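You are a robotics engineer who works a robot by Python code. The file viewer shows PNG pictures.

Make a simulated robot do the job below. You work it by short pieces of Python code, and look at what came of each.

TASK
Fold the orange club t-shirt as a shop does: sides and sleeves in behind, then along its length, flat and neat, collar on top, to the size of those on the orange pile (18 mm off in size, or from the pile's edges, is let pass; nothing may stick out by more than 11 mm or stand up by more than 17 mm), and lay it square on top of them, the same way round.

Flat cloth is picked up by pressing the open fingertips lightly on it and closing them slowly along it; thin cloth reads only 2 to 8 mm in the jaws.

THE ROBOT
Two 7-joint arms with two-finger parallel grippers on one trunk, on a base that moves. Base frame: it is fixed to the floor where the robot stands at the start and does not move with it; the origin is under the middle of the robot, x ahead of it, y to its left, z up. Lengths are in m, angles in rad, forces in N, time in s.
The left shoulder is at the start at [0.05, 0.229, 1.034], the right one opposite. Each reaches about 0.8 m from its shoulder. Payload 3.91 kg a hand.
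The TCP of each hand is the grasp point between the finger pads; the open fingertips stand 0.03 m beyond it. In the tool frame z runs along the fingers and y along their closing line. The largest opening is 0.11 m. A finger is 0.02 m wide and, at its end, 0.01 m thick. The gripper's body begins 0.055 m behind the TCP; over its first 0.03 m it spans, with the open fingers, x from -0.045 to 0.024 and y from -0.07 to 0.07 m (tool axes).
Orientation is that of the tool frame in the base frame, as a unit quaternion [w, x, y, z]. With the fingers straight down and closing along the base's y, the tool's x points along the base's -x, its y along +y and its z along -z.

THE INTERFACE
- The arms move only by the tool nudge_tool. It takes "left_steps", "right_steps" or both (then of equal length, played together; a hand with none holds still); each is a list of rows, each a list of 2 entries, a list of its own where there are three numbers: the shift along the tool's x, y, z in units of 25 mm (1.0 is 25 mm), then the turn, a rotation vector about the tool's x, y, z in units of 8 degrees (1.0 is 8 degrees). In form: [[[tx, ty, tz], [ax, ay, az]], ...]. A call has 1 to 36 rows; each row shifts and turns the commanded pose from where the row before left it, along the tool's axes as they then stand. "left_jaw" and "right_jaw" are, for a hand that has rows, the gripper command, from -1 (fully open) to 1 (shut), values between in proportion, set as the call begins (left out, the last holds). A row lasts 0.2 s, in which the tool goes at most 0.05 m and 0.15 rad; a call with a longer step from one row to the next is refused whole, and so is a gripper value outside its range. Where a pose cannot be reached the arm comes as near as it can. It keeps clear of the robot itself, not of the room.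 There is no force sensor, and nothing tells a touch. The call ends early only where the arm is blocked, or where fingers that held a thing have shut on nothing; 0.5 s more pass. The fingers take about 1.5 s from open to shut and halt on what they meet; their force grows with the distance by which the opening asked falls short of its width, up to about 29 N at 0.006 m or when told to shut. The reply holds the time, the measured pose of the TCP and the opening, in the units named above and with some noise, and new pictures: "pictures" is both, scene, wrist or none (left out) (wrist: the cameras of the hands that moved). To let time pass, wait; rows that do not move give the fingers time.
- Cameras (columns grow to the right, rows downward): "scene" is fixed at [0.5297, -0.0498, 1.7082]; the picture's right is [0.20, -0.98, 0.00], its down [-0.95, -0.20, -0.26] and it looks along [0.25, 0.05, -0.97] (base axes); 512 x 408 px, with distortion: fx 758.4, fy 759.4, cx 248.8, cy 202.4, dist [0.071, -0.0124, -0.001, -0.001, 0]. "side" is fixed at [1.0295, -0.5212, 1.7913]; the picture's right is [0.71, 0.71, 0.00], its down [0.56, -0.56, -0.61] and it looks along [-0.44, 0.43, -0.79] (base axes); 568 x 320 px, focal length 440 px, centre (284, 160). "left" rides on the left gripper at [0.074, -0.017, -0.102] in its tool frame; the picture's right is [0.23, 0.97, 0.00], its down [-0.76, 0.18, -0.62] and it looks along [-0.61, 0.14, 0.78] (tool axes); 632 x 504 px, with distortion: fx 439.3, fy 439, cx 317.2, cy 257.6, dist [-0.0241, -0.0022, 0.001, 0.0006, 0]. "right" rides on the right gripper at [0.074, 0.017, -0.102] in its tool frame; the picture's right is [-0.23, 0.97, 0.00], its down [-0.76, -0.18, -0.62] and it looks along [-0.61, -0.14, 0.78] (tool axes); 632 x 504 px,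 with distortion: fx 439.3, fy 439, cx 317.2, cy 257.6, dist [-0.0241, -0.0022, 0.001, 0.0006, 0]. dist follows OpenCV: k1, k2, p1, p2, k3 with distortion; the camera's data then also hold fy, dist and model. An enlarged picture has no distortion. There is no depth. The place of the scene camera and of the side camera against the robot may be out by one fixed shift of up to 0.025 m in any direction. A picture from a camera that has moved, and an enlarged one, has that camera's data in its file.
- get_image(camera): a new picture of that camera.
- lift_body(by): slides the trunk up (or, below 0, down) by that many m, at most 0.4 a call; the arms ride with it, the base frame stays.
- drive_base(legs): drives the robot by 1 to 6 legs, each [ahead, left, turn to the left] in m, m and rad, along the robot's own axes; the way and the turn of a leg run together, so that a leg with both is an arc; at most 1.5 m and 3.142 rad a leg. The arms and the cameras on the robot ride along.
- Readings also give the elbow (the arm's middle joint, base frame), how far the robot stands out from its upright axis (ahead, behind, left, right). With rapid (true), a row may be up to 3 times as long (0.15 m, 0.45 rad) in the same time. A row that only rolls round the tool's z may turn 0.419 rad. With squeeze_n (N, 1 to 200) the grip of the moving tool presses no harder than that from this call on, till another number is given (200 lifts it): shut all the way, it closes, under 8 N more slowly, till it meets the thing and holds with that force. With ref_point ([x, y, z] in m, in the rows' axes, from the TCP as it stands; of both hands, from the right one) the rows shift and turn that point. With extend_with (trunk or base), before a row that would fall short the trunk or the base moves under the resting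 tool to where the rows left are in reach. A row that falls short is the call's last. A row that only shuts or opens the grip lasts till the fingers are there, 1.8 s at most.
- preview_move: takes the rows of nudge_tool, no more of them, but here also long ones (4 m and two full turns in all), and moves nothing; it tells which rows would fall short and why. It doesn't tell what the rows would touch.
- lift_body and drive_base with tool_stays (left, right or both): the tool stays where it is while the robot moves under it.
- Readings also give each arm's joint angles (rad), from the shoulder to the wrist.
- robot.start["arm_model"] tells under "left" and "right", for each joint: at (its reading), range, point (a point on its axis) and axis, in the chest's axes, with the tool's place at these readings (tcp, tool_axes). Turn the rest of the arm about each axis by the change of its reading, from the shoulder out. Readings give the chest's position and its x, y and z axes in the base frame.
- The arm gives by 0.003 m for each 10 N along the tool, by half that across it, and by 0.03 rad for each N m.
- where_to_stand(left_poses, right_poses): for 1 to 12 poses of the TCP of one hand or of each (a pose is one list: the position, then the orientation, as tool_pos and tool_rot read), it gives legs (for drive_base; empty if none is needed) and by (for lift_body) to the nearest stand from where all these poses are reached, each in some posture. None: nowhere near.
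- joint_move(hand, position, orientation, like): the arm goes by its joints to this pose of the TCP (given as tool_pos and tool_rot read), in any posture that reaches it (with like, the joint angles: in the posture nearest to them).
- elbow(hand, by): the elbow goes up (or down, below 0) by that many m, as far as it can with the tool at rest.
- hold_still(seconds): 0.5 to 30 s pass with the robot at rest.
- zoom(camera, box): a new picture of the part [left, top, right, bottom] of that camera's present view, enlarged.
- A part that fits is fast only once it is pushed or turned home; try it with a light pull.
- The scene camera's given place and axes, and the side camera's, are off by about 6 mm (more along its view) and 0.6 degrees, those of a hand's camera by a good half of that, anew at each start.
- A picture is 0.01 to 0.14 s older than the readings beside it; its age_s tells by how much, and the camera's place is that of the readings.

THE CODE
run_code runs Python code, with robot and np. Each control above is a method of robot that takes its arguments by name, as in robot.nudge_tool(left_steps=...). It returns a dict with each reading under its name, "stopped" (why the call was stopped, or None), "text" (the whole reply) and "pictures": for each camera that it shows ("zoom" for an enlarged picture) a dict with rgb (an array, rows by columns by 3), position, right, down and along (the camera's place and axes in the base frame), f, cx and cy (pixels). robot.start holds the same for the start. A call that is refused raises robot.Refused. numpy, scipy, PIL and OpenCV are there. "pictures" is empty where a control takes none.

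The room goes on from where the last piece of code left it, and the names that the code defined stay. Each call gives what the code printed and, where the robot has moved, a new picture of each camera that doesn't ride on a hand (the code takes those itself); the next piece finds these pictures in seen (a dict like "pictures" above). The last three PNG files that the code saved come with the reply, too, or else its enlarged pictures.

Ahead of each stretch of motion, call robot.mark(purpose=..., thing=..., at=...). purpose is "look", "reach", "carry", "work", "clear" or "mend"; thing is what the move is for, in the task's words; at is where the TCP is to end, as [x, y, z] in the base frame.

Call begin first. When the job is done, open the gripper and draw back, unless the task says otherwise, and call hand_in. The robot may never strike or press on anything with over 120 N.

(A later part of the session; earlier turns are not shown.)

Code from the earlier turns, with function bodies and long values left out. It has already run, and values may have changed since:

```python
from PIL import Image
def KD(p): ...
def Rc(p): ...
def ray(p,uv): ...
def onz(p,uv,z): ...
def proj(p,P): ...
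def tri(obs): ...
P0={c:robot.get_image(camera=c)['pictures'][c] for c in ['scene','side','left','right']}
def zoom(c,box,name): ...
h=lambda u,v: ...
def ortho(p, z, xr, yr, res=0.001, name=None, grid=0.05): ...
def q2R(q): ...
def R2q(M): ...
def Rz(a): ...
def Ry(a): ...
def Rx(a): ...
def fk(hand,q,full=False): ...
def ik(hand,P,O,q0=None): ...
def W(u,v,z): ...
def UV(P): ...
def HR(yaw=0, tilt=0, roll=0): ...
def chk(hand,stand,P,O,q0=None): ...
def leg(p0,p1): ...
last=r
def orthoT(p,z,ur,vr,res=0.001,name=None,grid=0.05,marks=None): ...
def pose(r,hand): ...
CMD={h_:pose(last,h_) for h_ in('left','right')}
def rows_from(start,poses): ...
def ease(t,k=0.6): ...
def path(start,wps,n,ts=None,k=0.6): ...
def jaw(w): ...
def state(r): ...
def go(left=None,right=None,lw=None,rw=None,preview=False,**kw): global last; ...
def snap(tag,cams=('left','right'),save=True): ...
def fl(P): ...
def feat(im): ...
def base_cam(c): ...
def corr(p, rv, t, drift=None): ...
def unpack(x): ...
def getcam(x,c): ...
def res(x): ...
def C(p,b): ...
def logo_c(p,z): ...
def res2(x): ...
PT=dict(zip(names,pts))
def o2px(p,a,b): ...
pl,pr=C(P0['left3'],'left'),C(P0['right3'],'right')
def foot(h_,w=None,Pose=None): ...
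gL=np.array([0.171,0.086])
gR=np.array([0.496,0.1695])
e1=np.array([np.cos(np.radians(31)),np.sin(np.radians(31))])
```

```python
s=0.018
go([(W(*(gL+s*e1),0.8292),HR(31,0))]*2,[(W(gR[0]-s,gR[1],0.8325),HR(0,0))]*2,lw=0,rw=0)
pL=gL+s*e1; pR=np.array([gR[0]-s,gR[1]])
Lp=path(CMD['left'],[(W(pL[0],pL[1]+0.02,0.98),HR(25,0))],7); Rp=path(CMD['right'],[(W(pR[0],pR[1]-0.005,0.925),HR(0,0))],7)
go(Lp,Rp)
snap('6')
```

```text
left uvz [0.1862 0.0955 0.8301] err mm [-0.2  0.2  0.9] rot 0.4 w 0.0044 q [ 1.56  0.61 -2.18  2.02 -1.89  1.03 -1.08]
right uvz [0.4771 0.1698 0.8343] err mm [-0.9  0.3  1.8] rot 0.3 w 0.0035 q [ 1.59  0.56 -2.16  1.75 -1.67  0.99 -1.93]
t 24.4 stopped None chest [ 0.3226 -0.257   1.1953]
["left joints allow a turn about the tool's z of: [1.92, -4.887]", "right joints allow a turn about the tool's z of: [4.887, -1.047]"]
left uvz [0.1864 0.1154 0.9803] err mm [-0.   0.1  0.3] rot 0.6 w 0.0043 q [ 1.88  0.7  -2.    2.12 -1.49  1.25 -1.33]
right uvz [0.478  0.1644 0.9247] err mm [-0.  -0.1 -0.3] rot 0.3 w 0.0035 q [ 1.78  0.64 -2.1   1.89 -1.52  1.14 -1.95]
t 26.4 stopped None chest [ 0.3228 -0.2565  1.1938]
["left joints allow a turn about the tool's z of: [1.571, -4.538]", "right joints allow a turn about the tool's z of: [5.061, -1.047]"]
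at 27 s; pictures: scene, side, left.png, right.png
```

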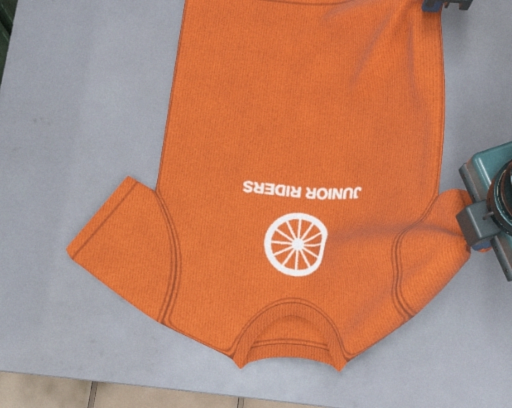

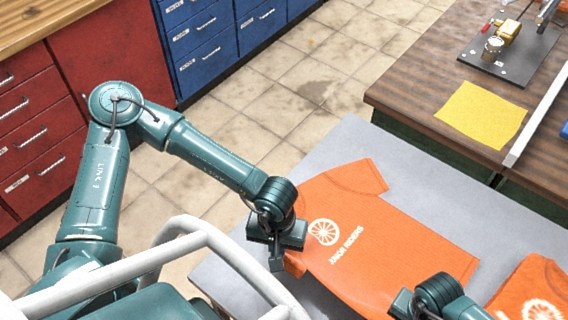

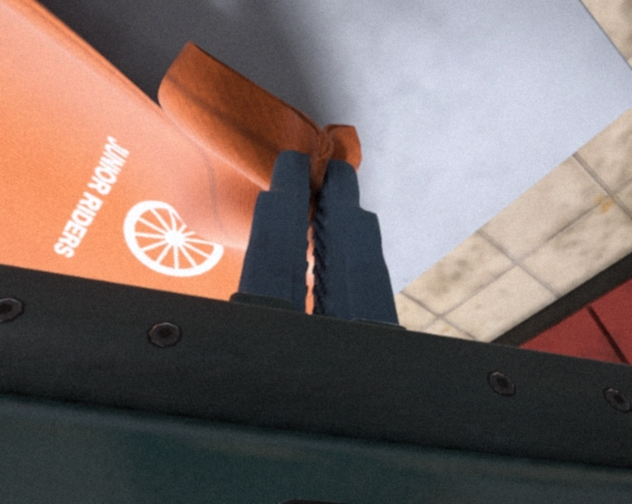

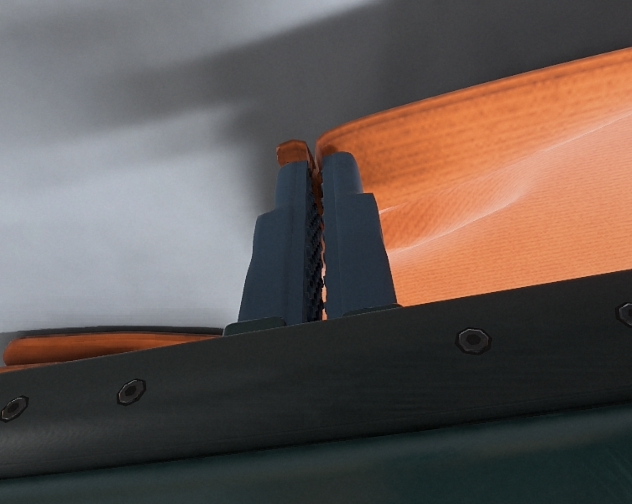

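```python
for vt,tl in[(0.04,10),(0.04,20),(0.04,30)]:
    Lp=path(CMD['left'],[(W(pL[0],0.08,1.18),HR(20,tl*.4)),(W(pL[0],vt,1.375),HR(15,tl))],16); Rp=path(CMD['right'],[(W(pR[0],0.09,1.11),HR(0,tl*.3)),(W(pR[0],vt,1.301),HR(0,tl*.8))],16)
    print(vt,tl); go(Lp,Rp,preview=True)
```

```text
0.04 10
every row is in reach
0.04 20
every row is in reach
0.04 30
every row is in reach
at 27 s; pictures: scene, side
```

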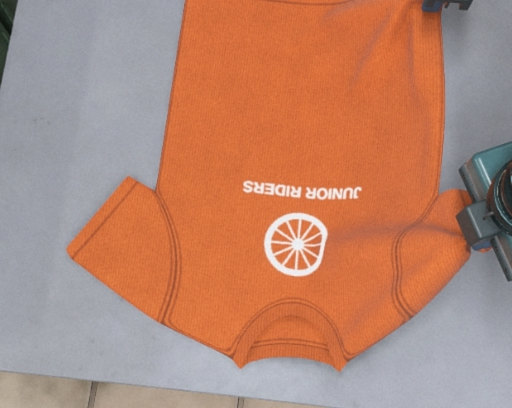

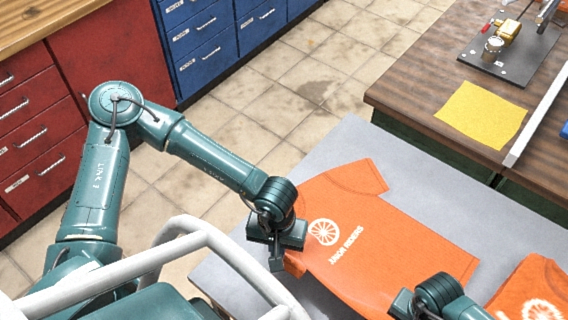

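```python
vt,tl=0.025,10
Lp=path(CMD['left'],[(W(pL[0],0.08,1.18),HR(20,tl*.4)),(W(pL[0],vt,1.37),HR(15,tl))],16); Rp=path(CMD['right'],[(W(pR[0],0.09,1.11),HR(0,tl*.3)),(W(pR[0],vt,1.296),HR(0,tl*.6))],16)
r=go(Lp,Rp,preview=True)
if 'every row' in r['text']:
    robot.mark(purpose='work',thing='orange club t-shirt',at=fl(Rp[-1][0]))
    go(Lp,Rp); snap('7')
```

```text
every row is in reach
left uvz [0.1865 0.0239 1.37  ] err mm [ 0.  -1.1  0. ] rot 0.1 w 0.0043 q [ 2.59  0.61 -1.5   1.74 -0.76  2.   -1.56]
right uvz [0.4779 0.0255 1.2967] err mm [-0.1  0.5  0.7] rot 0.4 w 0.0035 q [ 2.55  0.76 -1.62  1.97 -0.75  1.8  -1.85]
t 30.4 stopped None chest [ 0.3227 -0.2565  1.194 ]
["left joints allow a turn about the tool's z of: [1.396, -4.712]", "right joints allow a turn about the tool's z of: [5.061, -1.222]"]
at 31 s; pictures: scene, side, left.png, right.png
```

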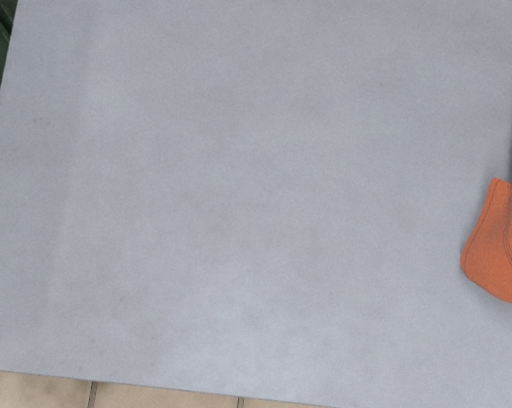

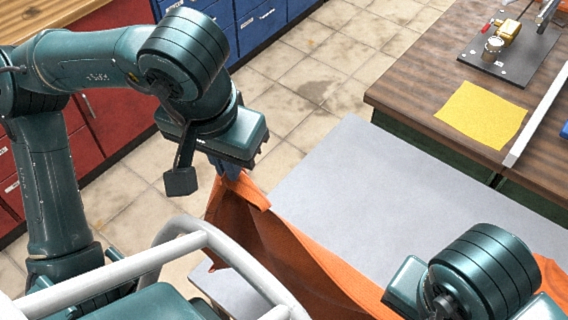

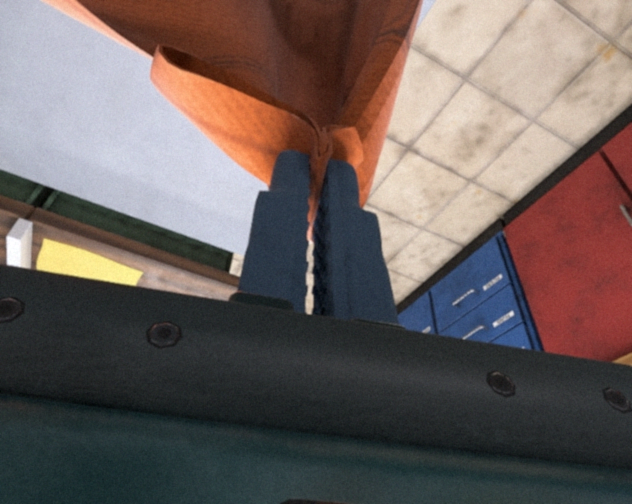

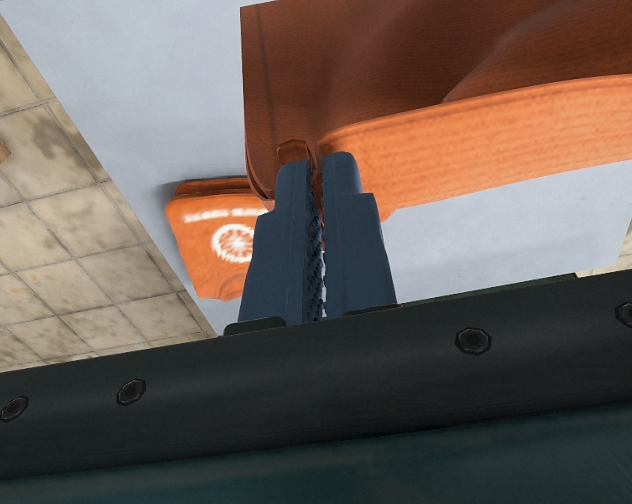

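```python
zoom('scene',[380,150,512,330],'z1.png'); zoom('side',[150,140,430,320],'z2.png')
for z in(0.8,0.83,0.86): print(UV(onz(C(P0['scene'],'scene'),[(494,178),(461,262)],z)).round(3))
```

```text
z1.png (410, 512, 3) {'position': array([ 0.5297, -0.0498,  1.7082]), 'right': array([ 0.2032, -0.9791,  0.    ]), 'down': array([-0.9468, -0.1965, -0.255 ]), 'along': array([ 0.2497,  0.0518, -0.9669]), 'f': 1733.2, 'cx': -91.9, 'cy': 119.1, 'age_s': 0.02}
z2.png (320, 568, 3) {'position': array([ 1.0295, -0.5212,  1.7913]), 'right': array([0.7053, 0.7089, 0.    ]), 'down': array([ 0.5594, -0.5566, -0.6142]), 'along': array([-0.4354,  0.4332, -0.7892]), 'f': 781.5, 'cx': 273.3, 'cy': 35.6, 'age_s': 0.027}
[[0.301 0.055 0.8  ]
 [0.191 0.092 0.8  ]]
[[0.291 0.065 0.83 ]
 [0.185 0.1   0.83 ]]
[[0.281 0.074 0.86 ]
 [0.179 0.108 0.86 ]]
at 31 s; pictures: z1.png, z2.png
```

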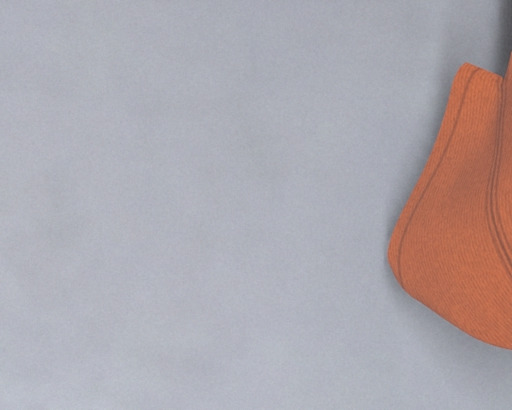

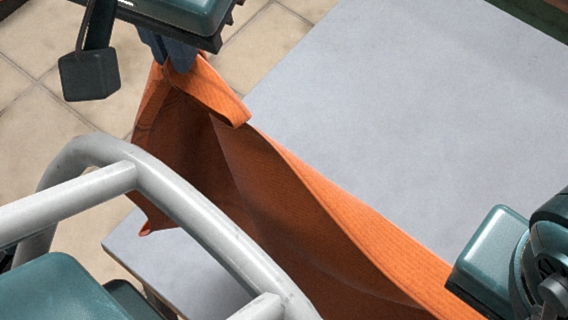

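```python
Lp=path(CMD['left'],[(W(pL[0],0.04,1.43),HR(15,23))],4); Rp=path(CMD['right'],[(W(pR[0],0.04,1.352),HR(0,12))],4)
r=go(Lp,Rp,preview=True)
if 'every row' in r['text']:
    go(Lp,Rp); snap('8'); zoom('scene',[380,150,512,330],'z1.png')
```

```text
every row is in reach
left uvz [0.1859 0.0396 1.43  ] err mm [-0.5 -0.4  0. ] rot 0.1 w 0.0043 q [ 2.77  0.53 -1.61  1.58 -0.89  2.01 -1.75]
right uvz [0.4778 0.0407 1.3527] err mm [-0.2  0.7  0.7] rot 0.3 w 0.0035 q [ 2.61  0.7  -1.59  1.8  -0.8   1.89 -1.92]
t 32.6 stopped None chest [ 0.3227 -0.2563  1.1942]
["left joints allow a turn about the tool's z of: [1.222, -4.887]", "right joints allow a turn about the tool's z of: [5.061, -1.047]"]
z1.png (410, 512, 3) {'position': array([ 0.5297, -0.0498,  1.7082]), 'right': array([ 0.2032, -0.9791,  0.    ]), 'down': array([-0.9468, -0.1965, -0.255 ]), 'along': array([ 0.2497,  0.0518, -0.9669]), 'f': 1733.2, 'cx': -91.9, 'cy': 119.1, 'age_s': 0.034}
at 35 s; pictures: scene, side, left.png, right.png, z1.png
```

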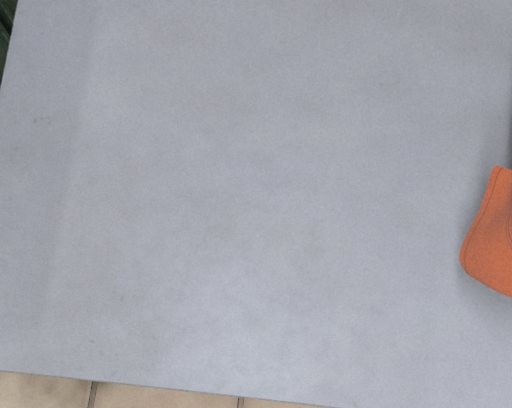

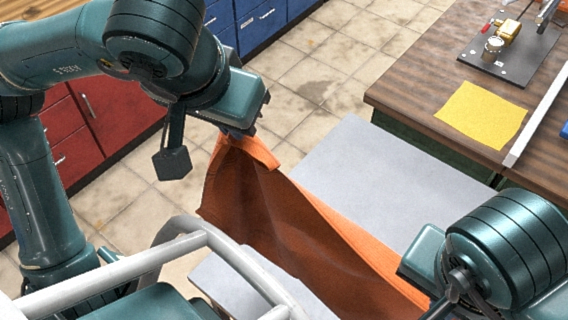

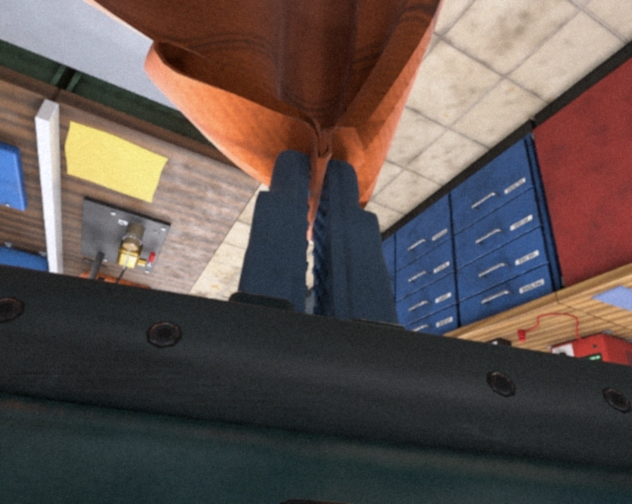

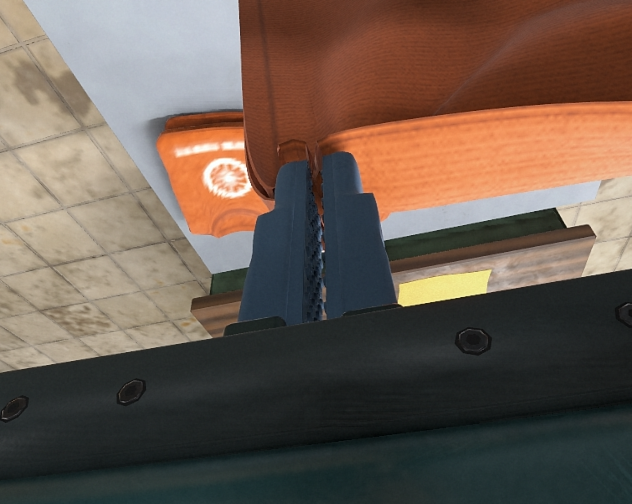

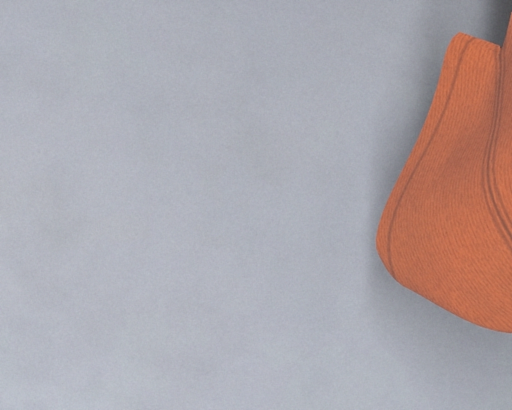

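```python
wl=[(W(pL[0],0.015,1.35),HR(15,10)),(W(pL[0],0.12,1.285),HR(15,10)),(W(pL[0],0.27,1.17),HR(15,10))]
wr=[(W(pR[0],0.015,1.275),HR(0,5)),(W(pR[0],0.115,1.21),HR(0,5)),(W(pR[0],0.26,1.097),HR(0,8))]
ts=[0.27,0.56,1]
Lp=path(CMD['left'],wl,11,ts,k=0.2); Rp=path(CMD['right'],wr,11,ts,k=0.2)
print([round(np.linalg.norm(r_[0])*25) for r_ in rows_from(CMD['left'],Lp)])
r=go(Lp,Rp,preview=True)
if 'every row' in r['text']:
    robot.mark(purpose='work',thing='orange club t-shirt',at=fl(Rp[-1][0]))
    go(Lp,Rp); snap('9')
```

```text
[29, 27, 25, 27, 47, 51, 43, 41, 39, 36, 33]
left hand would fall short: row 3, 4 (row 3: the arm would meet the robot's body; short by 0.016 m and 0.052 rad; another posture of the arm reaches the last pose; with extend_with the robot looks for a place from which the rows are in reach)
at 36 s; pictures: scene, side
```

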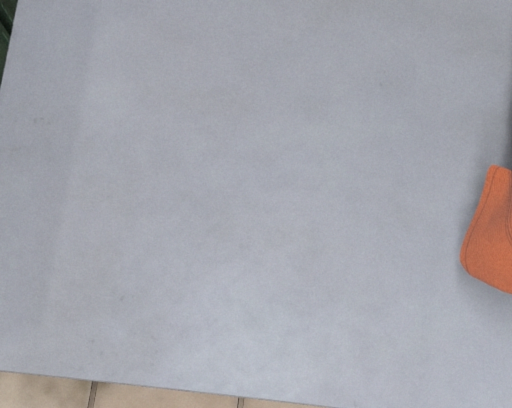

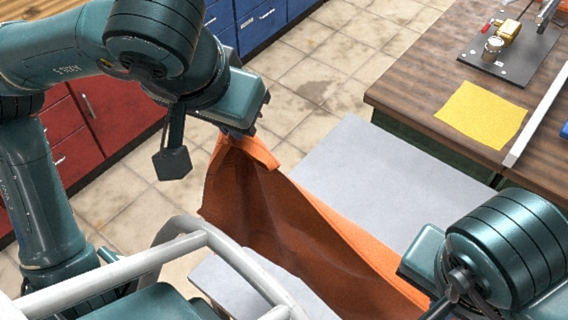

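```python
wl=[(W(pL[0],0.042,1.355),HR(15,12)),(W(pL[0],0.135,1.29),HR(15,8)),(W(pL[0],0.28,1.175),HR(15,10))]
wr=[(W(pR[0],0.04,1.28),HR(0,6)),(W(pR[0],0.13,1.215),HR(0,5)),(W(pR[0],0.27,1.10),HR(0,8))]
ts=[0.23,0.54,1]
Lp=path(CMD['left'],wl,11,ts,k=0.2); Rp=path(CMD['right'],wr,11,ts,k=0.2)
st=[round(np.linalg.norm(r_[0])*25) for r_ in rows_from(CMD['left'],Lp)]; print(st)
r=go(Lp,Rp,preview=True)
if 'every row' in r['text'] and max(st)<50:
    robot.mark(purpose='work',thing='orange club t-shirt',at=fl(Rp[-1][0]))
    go(Lp,Rp); snap('9')
```

```text
[28, 28, 25, 30, 42, 42, 39, 38, 37, 35, 32]
every row is in reach
left uvz [0.1859 0.2799 1.1749] err mm [-0.5 -0.1 -0.1] rot 0.1 w 0.0043 q [ 2.14  0.46 -1.91  1.4  -1.22  1.53 -2.01]
right uvz [0.4782 0.2707 1.0997] err mm [ 0.2  0.7 -0.3] rot 0.1 w 0.0035 q [ 2.    0.55 -1.9   1.52 -1.31  1.42 -2.24]
t 38.8 stopped None chest [ 0.3227 -0.2567  1.1935]
["left joints allow a turn about the tool's z of: [1.047, -5.236]", "right joints allow a turn about the tool's z of: [5.411, -0.698]"]
at 40 s; pictures: scene, side, left.png, right.png
```

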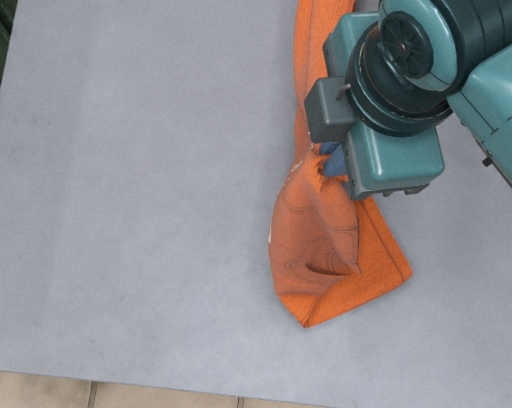

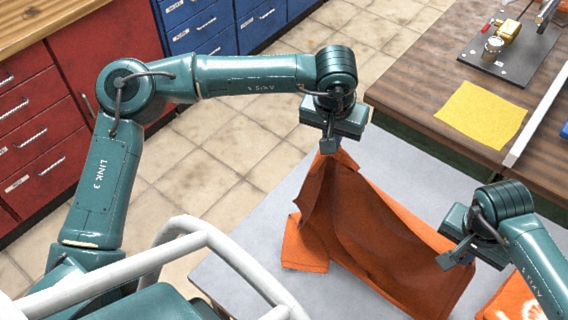

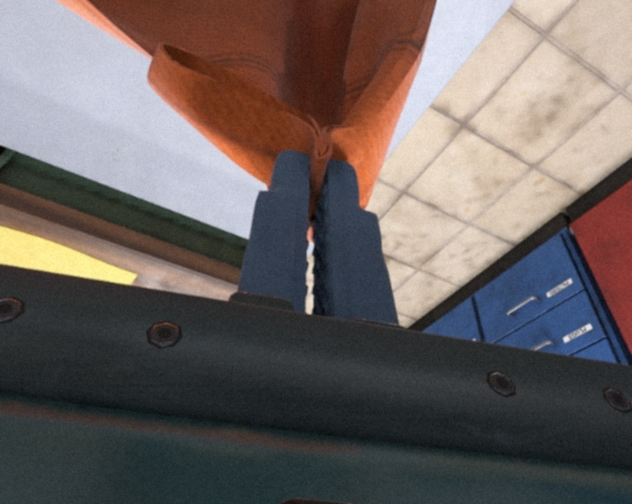

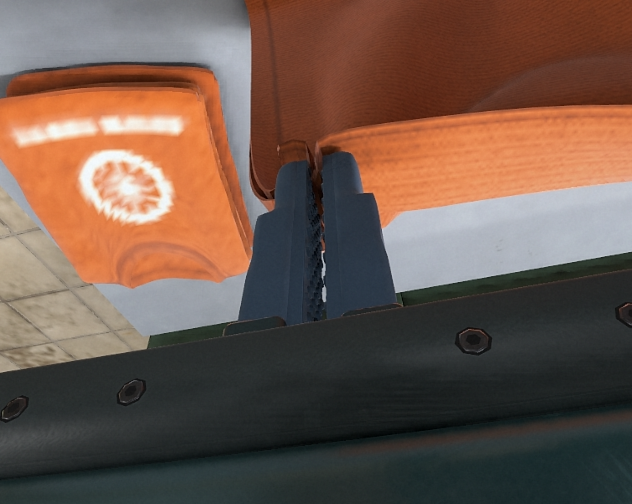

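```python
def SC(tag=None,cam='scene'):
    p=robot.get_image(camera=cam)['pictures'][cam]; 
    if tag: P0[cam+tag]=p
    return C(p,cam)
orthoT(SC('9'),0.803,(-0.05,0.7),(-0.05,0.7),name='o1.png')
orthoT(SC('9','side'),0.803,(-0.05,0.7),(-0.05,0.7),name='o2.png')
P0['pile9']=zoom('right',[0,50,300,300],'z1.png')
```

```text
z1.png (504, 632, 3) {'position': array([ 1.0066, -0.1556,  1.1906]), 'right': array([-0.9923,  0.1192,  0.0313]), 'down': array([0.1051, 0.6853, 0.7207]), 'along': array([ 0.0645,  0.7184, -0.6926]), 'f': 866.8, 'cx': 653.0, 'cy': 419.7, 'age_s': 0.027}
at 41 s; pictures: o1.png, o2.png, z1.png
```

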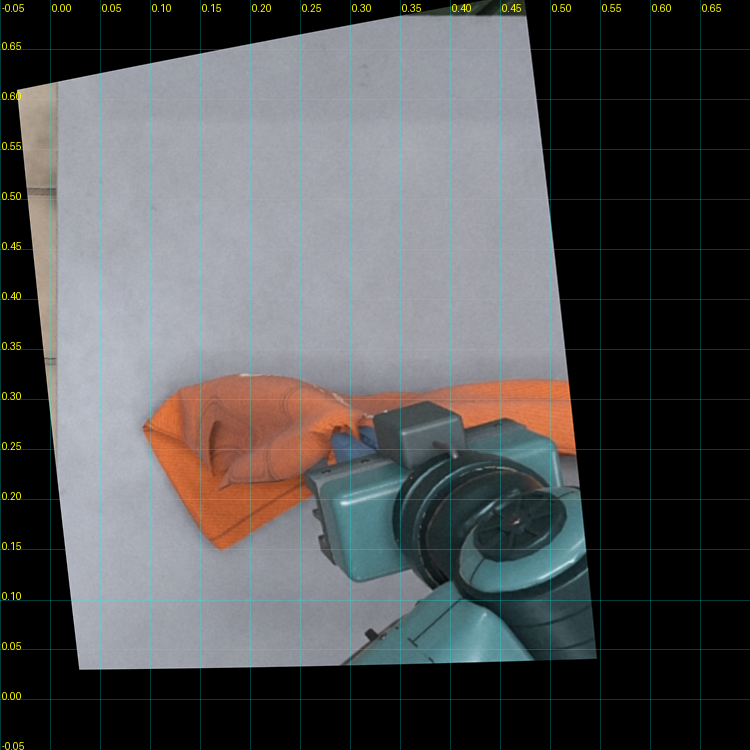

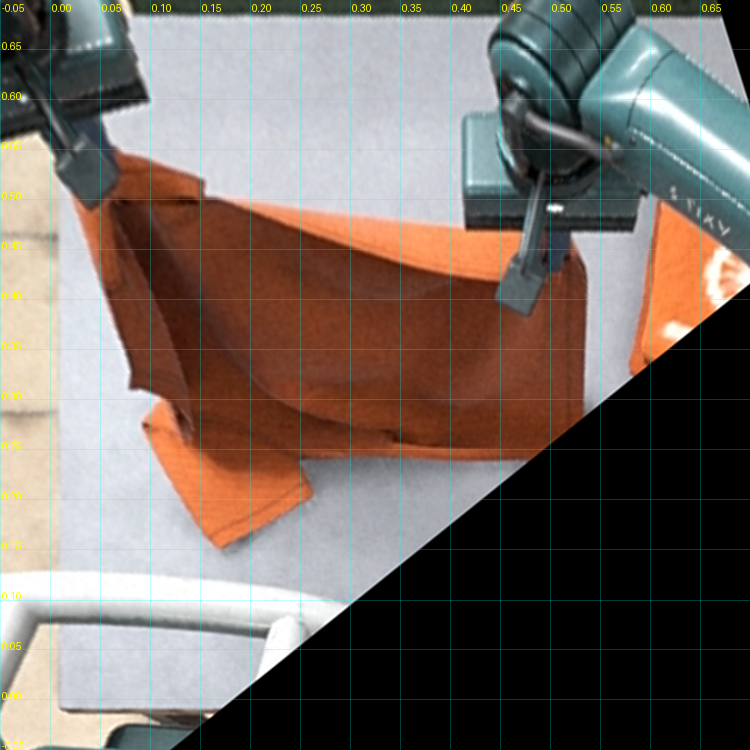

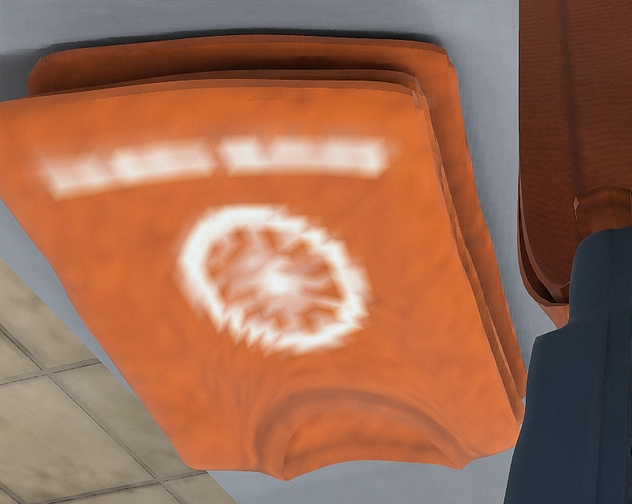

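```python
za=C(zoom('scene',[230,140,440,340],'z1.png'),'scene'); zb=C(zoom('side',[220,140,420,280],'z2.png'),'side')
Image.open('z1.png').resize((1024,820),Image.LANCZOS).save('z1.png');Image.open('z2.png').resize((1136,640),Image.LANCZOS).save('z2.png')
```

```text
z1.png (410, 512, 3) {'position': array([ 0.5297, -0.0498,  1.7082]), 'right': array([ 0.2032, -0.9791,  0.    ]), 'down': array([-0.9468, -0.1965, -0.255 ]), 'along': array([ 0.2497,  0.0518, -0.9669]), 'f': 1557.4, 'cx': 79.6, 'cy': 127.7, 'age_s': 0.02}
z2.png (320, 568, 3) {'position': array([ 1.0295, -0.5212,  1.7913]), 'right': array([0.7053, 0.7089, 0.    ]), 'down': array([ 0.5594, -0.5566, -0.6142]), 'along': array([-0.4354,  0.4332, -0.7892]), 'f': 1004.8, 'cx': 201.7, 'cy': 45.7, 'age_s': 0.027}
at 41 s; pictures: z1.png, z2.png
```

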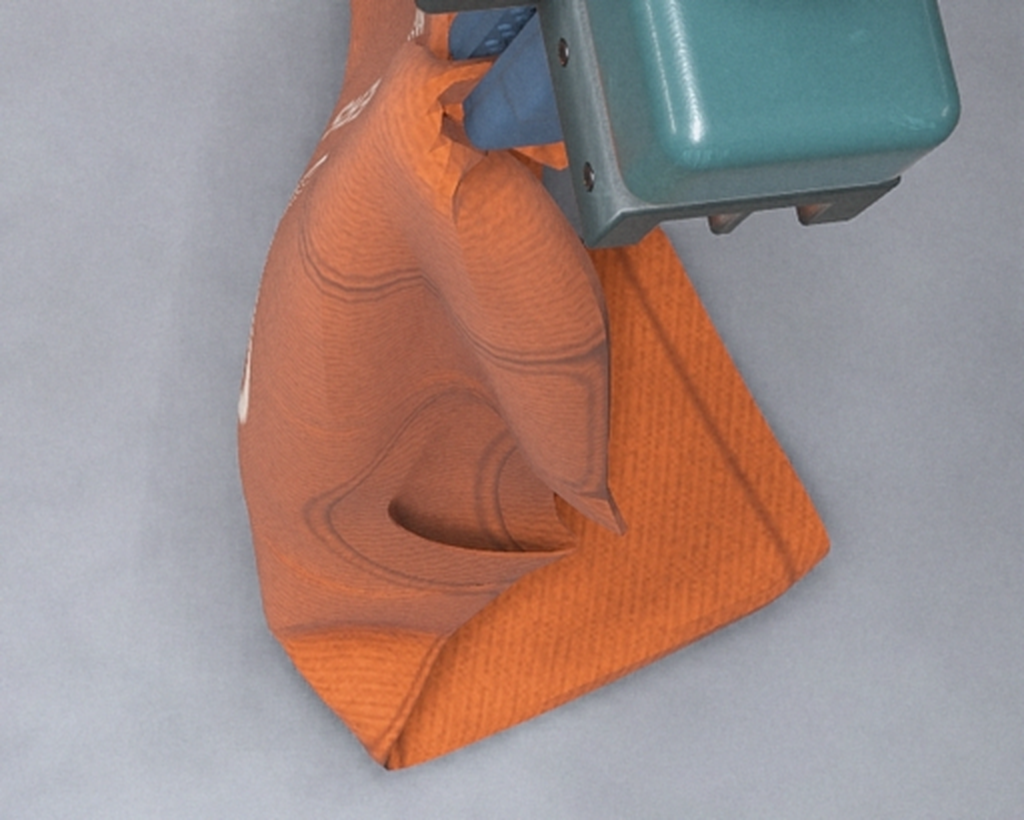

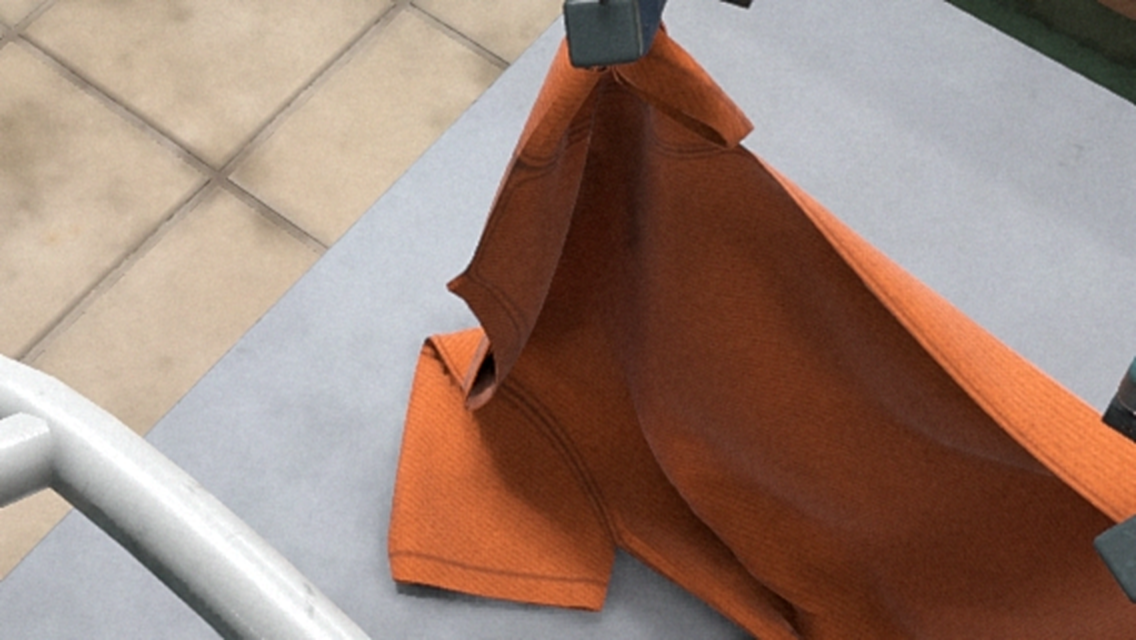

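```python
PF=np.array([0.188,0.66]); HF=PF+np.array([0.292,-0.074])
def laypose(phi,pt,off=0.035,dz=-0.005):
    n=np.array([np.sin(np.radians(phi)),np.cos(np.radians(phi))]); out=[]
    for F in(PF,HF):
        d=(F-np.array(pt))@n; f=F-d*n-off*n; out.append((f[0],f[1],0.83+d+dz))
    return out
a1,b1=laypose(10,(0.095,0.315)); a2,b2=laypose(20,(0.095,0.315)); print(np.round([a1,b1,a2,b2],3))
Lp=path(CMD['left'],[(W(*a1),HR(0,8)),(W(*a2),HR(-15,5))],9); Rp=path(CMD['right'],[(W(*b1),HR(-8,6)),(W(*b2),HR(-15,5))],9)
r=go(Lp,Rp,preview=True)
if 'every row' in r['text']:
    robot.mark(purpose='work',thing='orange club t-shirt',at=fl(Lp[-1][0]))
    go(Lp,Rp); snap('10',('left','right','scene','side'))
    zoom('side',[180,120,460,320],'z2.png');Image.open('z2.png').resize((1136,640),Image.LANCZOS).save('z2.png')
```

```text
[[0.12  0.275 1.181]
 [0.416 0.223 1.159]
 [0.054 0.293 1.181]
 [0.336 0.19  1.211]]
every row is in reach
left uvz [0.0535 0.2921 1.1813] err mm [-0.8 -0.5  0.3] rot 0.3 w 0.0043 q [ 2.08  0.71 -1.85  1.28 -1.24  1.66 -2.84]
right uvz [0.3353 0.1903 1.2119] err mm [-0.6  0.2  0.6] rot 0.2 w 0.0035 q [ 2.21  0.21 -1.77  1.42 -1.04  1.61 -1.72]
t 43.1 stopped None chest [ 0.323  -0.2567  1.1952]
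["left joints allow a turn about the tool's z of: [0.175, -5.934]", "right joints allow a turn about the tool's z of: [5.236, -1.396]"]
z2.png (320, 568, 3) {'position': array([ 1.0295, -0.5212,  1.7913]), 'right': array([0.7053, 0.7089, 0.    ]), 'down': array([ 0.5594, -0.5566, -0.6142]), 'along': array([-0.4354,  0.4332, -0.7892]), 'f': 703.4, 'cx': 226.4, 'cy': 64.0, 'age_s': 0.03}
at 46 s; pictures: scene, side, left.png, right.png, z2.png
```

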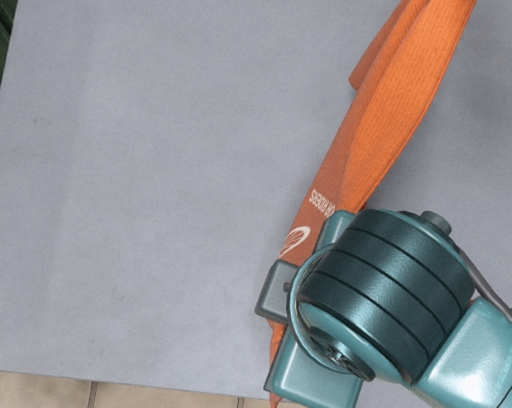

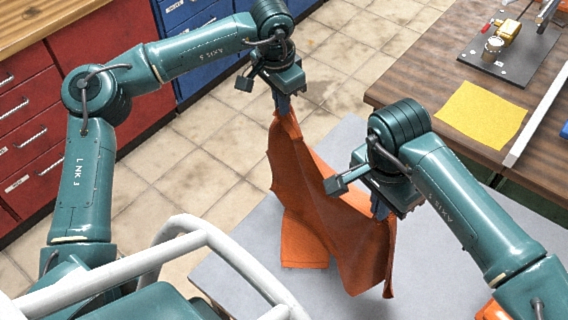

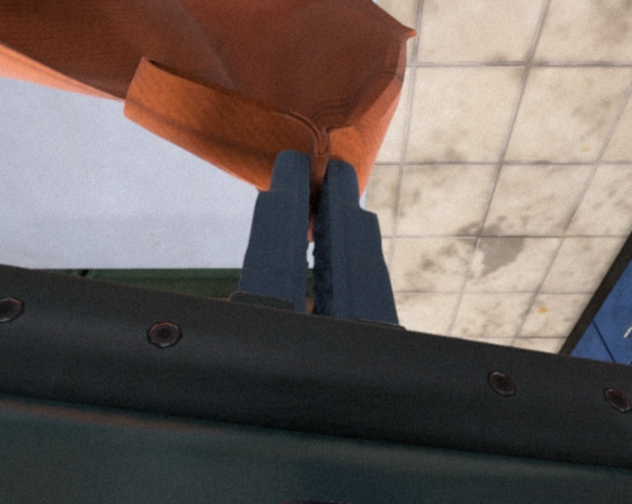

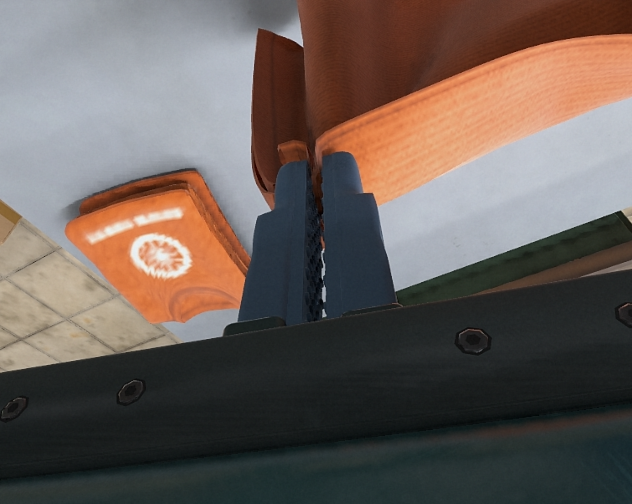

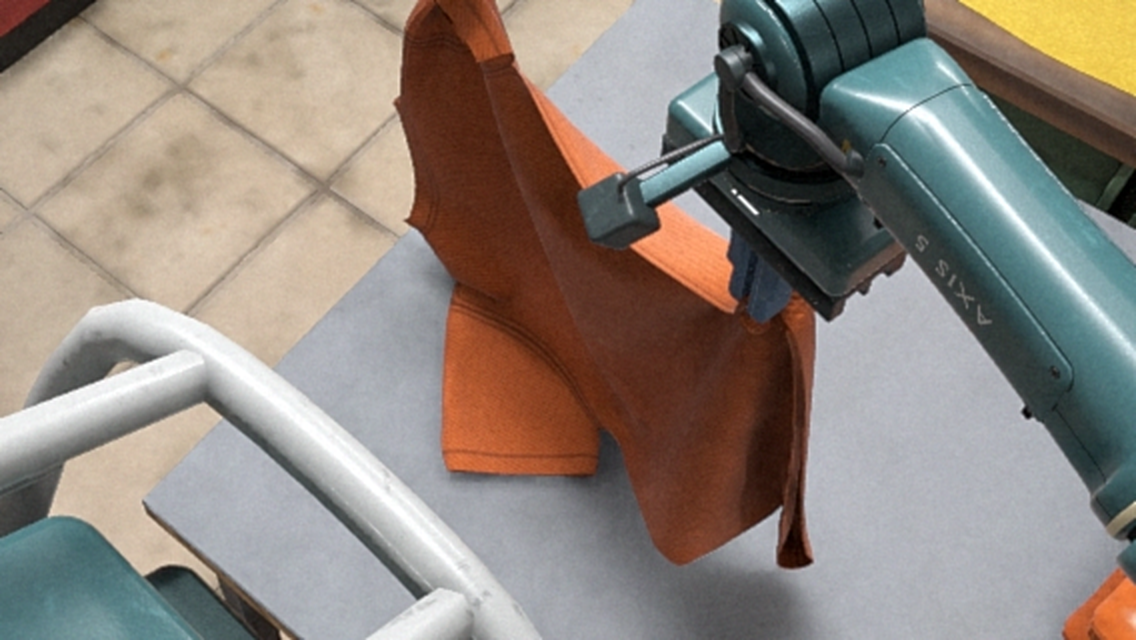

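```python
seq=[(15,0.345),(11,0.40)]
ps=[laypose(f,(0.095,v)) for f,v in seq]; print(np.round(ps,3))
Lp=path(CMD['left'],[(W(*ps[0][0]),HR(-10,8)),(W(*ps[1][0]),HR(-5,12))],7); Rp=path(CMD['right'],[(W(*ps[0][1]),HR(-8,6)),(W(*ps[1][1]),HR(0,10))],7)
r=go(Lp,Rp,preview=True)
def sidez(box=[200,100,520,320]):
    p=C(zoom('side',box,'z2.png'),'side');Image.open('z2.png').resize((1136,640),Image.LANCZOS).save('z2.png'); return p
if 'every row' in r['text']:
    go(Lp,Rp); snap('11',('left','right','scene','side')); sidez()
```

```text
[[[0.094 0.309 1.153]
  [0.385 0.231 1.157]]

 [[0.129 0.358 1.098]
  [0.424 0.3   1.081]]]
every row is in reach
left uvz [0.1292 0.3581 1.0985] err mm [-0.1  0.4  0.5] rot 0.4 w 0.0043 q [ 1.92  0.5  -1.89  1.17 -1.34  1.37 -2.59]
right uvz [0.4239 0.3012 1.0809] err mm [-0.6  0.9 -0.1] rot 0.1 w 0.0035 q [ 1.94  0.36 -1.91  1.36 -1.33  1.35 -2.21]
t 49.0 stopped None chest [ 0.3228 -0.2569  1.1945]
["left joints allow a turn about the tool's z of: [0.349, -5.76]", "right joints allow a turn about the tool's z of: [5.411, -0.698]"]
z2.png (320, 568, 3) {'position': array([ 1.0295, -0.5212,  1.7913]), 'right': array([0.7053, 0.7089, 0.    ]), 'down': array([ 0.5594, -0.5566, -0.6142]), 'along': array([-0.4354,  0.4332, -0.7892]), 'f': 639.4, 'cx': 173.5, 'cy': 87.3, 'age_s': 0.034}
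at 50 s; pictures: scene, side, left.png, right.png, z2.png
```

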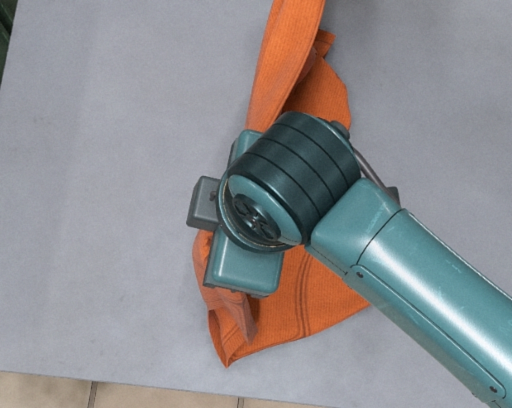

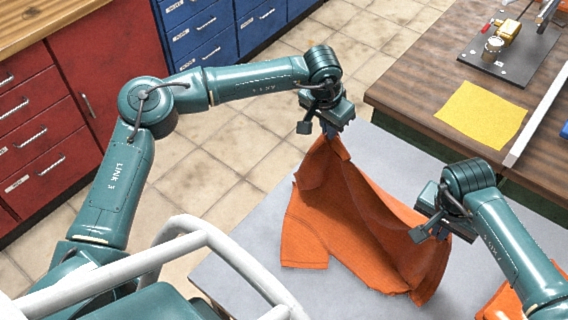

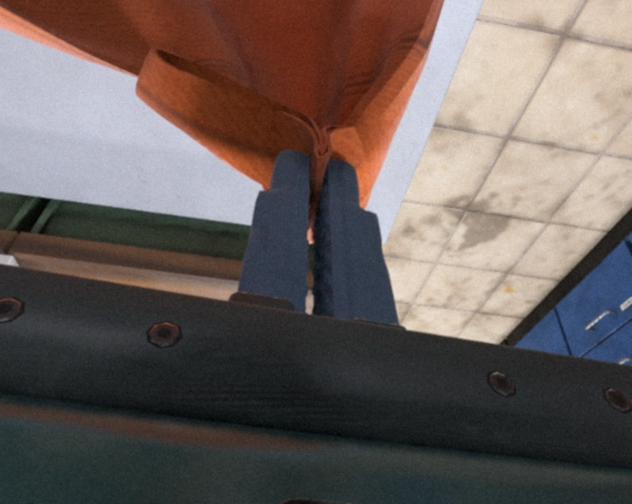

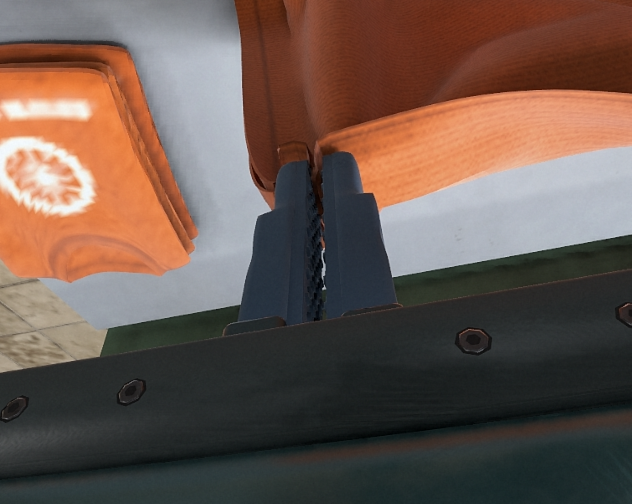

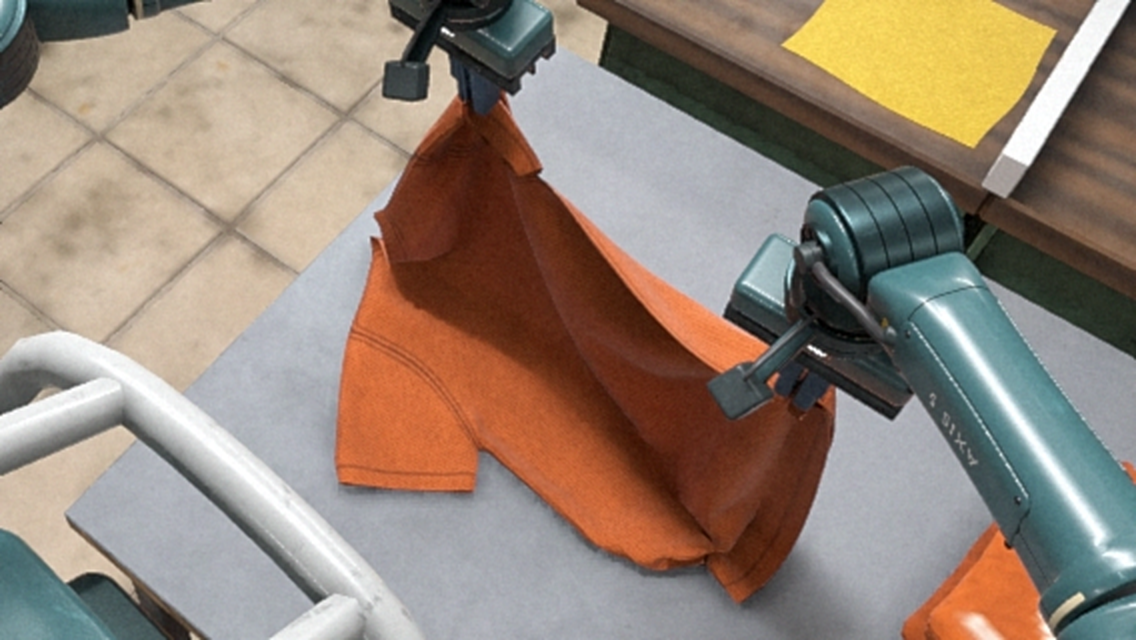

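```python
orthoT(SC(),0.803,(-0.05,0.65),(0.05,0.65),name='o1.png')
p=C(zoom('side',[260,150,480,320],'z2.png'),'side');Image.open('z2.png').resize((1136,640),Image.LANCZOS).save('z2.png')
orthoT(p,0.803,(-0.05,0.65),(0.05,0.65),name='o2.png');
```

```text
z2.png (320, 568, 3) {'position': array([ 1.0295, -0.5212,  1.7913]), 'right': array([0.7053, 0.7089, 0.    ]), 'down': array([ 0.5594, -0.5566, -0.6142]), 'along': array([-0.4354,  0.4332, -0.7892]), 'f': 827.5, 'cx': 122.1, 'cy': 18.8, 'age_s': 0.034}
at 50 s; pictures: o1.png, z2.png, o2.png
```

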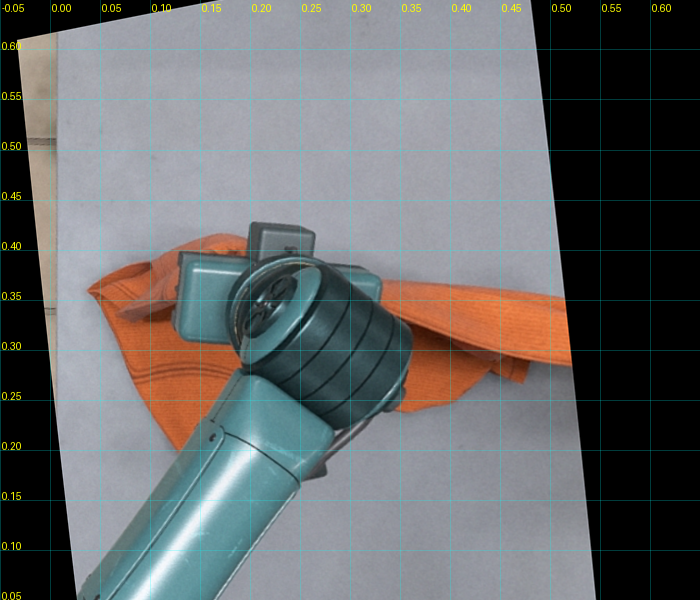

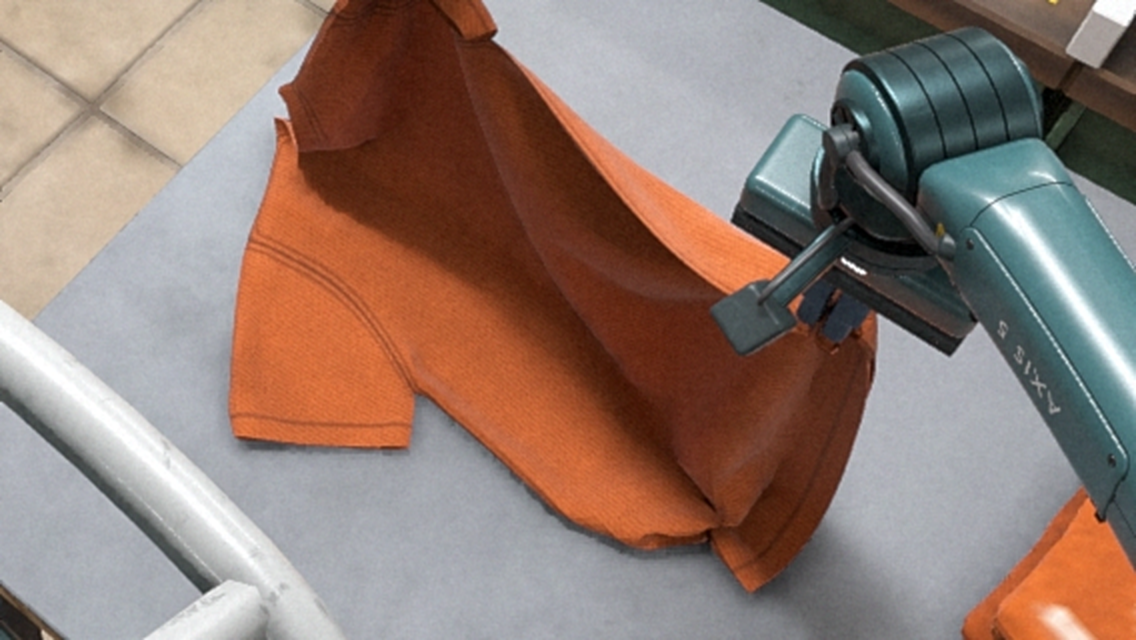

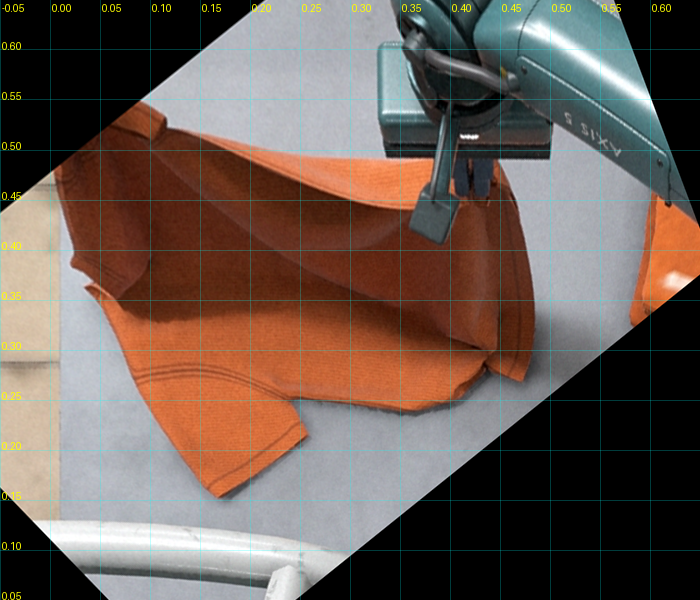

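```python
seq=[(20,0.41),(24,0.47)]
ps=[[np.array(x)+[-0.02,0,0] for x in laypose(f,(0.095,v))] for f,v in seq]; print(np.round(ps,3))
Lp=path(CMD['left'],[(W(*ps[0][0]),HR(-8,17)),(W(*ps[1][0]),HR(-8,25))],7); Rp=path(CMD['right'],[(W(*ps[0][1]),HR(0,10)),(W(*ps[1][1]),HR(0,12))],7)
r=go(Lp,Rp,preview=True)
if 'every row' in r['text']:
    go(Lp,Rp); snap('12',('left','right','scene','side')); sidez([240,120,480,320])
```

```text
[[[0.065 0.376 1.092]
  [0.346 0.274 1.122]]

 [[0.068 0.435 1.036]
  [0.339 0.314 1.088]]]
every row is in reach
left uvz [0.0678 0.4347 1.0365] err mm [ 0.  -0.2  0.1] rot 0.1 w 0.0043 q [ 1.74  0.52 -1.9   0.95 -1.44  1.04 -2.84]
right uvz [0.3389 0.3146 1.0876] err mm [-0.   0.5  0. ] rot 0.3 w 0.0035 q [ 1.91  0.12 -1.87  1.14 -1.33  1.37 -2.16]
t 51.9 stopped None chest [ 0.3228 -0.2569  1.1942]
["left joints allow a turn about the tool's z of: [0.175, -5.934]", "right joints allow a turn about the tool's z of: [5.411, -0.698]"]
z2.png (320, 568, 3) {'position': array([ 1.0295, -0.5212,  1.7913]), 'right': array([0.7053, 0.7089, 0.    ]), 'down': array([ 0.5594, -0.5566, -0.6142]), 'along': array([-0.4354,  0.4332, -0.7892]), 'f': 703.4, 'cx': 162.4, 'cy': 64.0, 'age_s': 0.042}
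at 53 s; pictures: scene, side, left.png, right.png, z2.png
```

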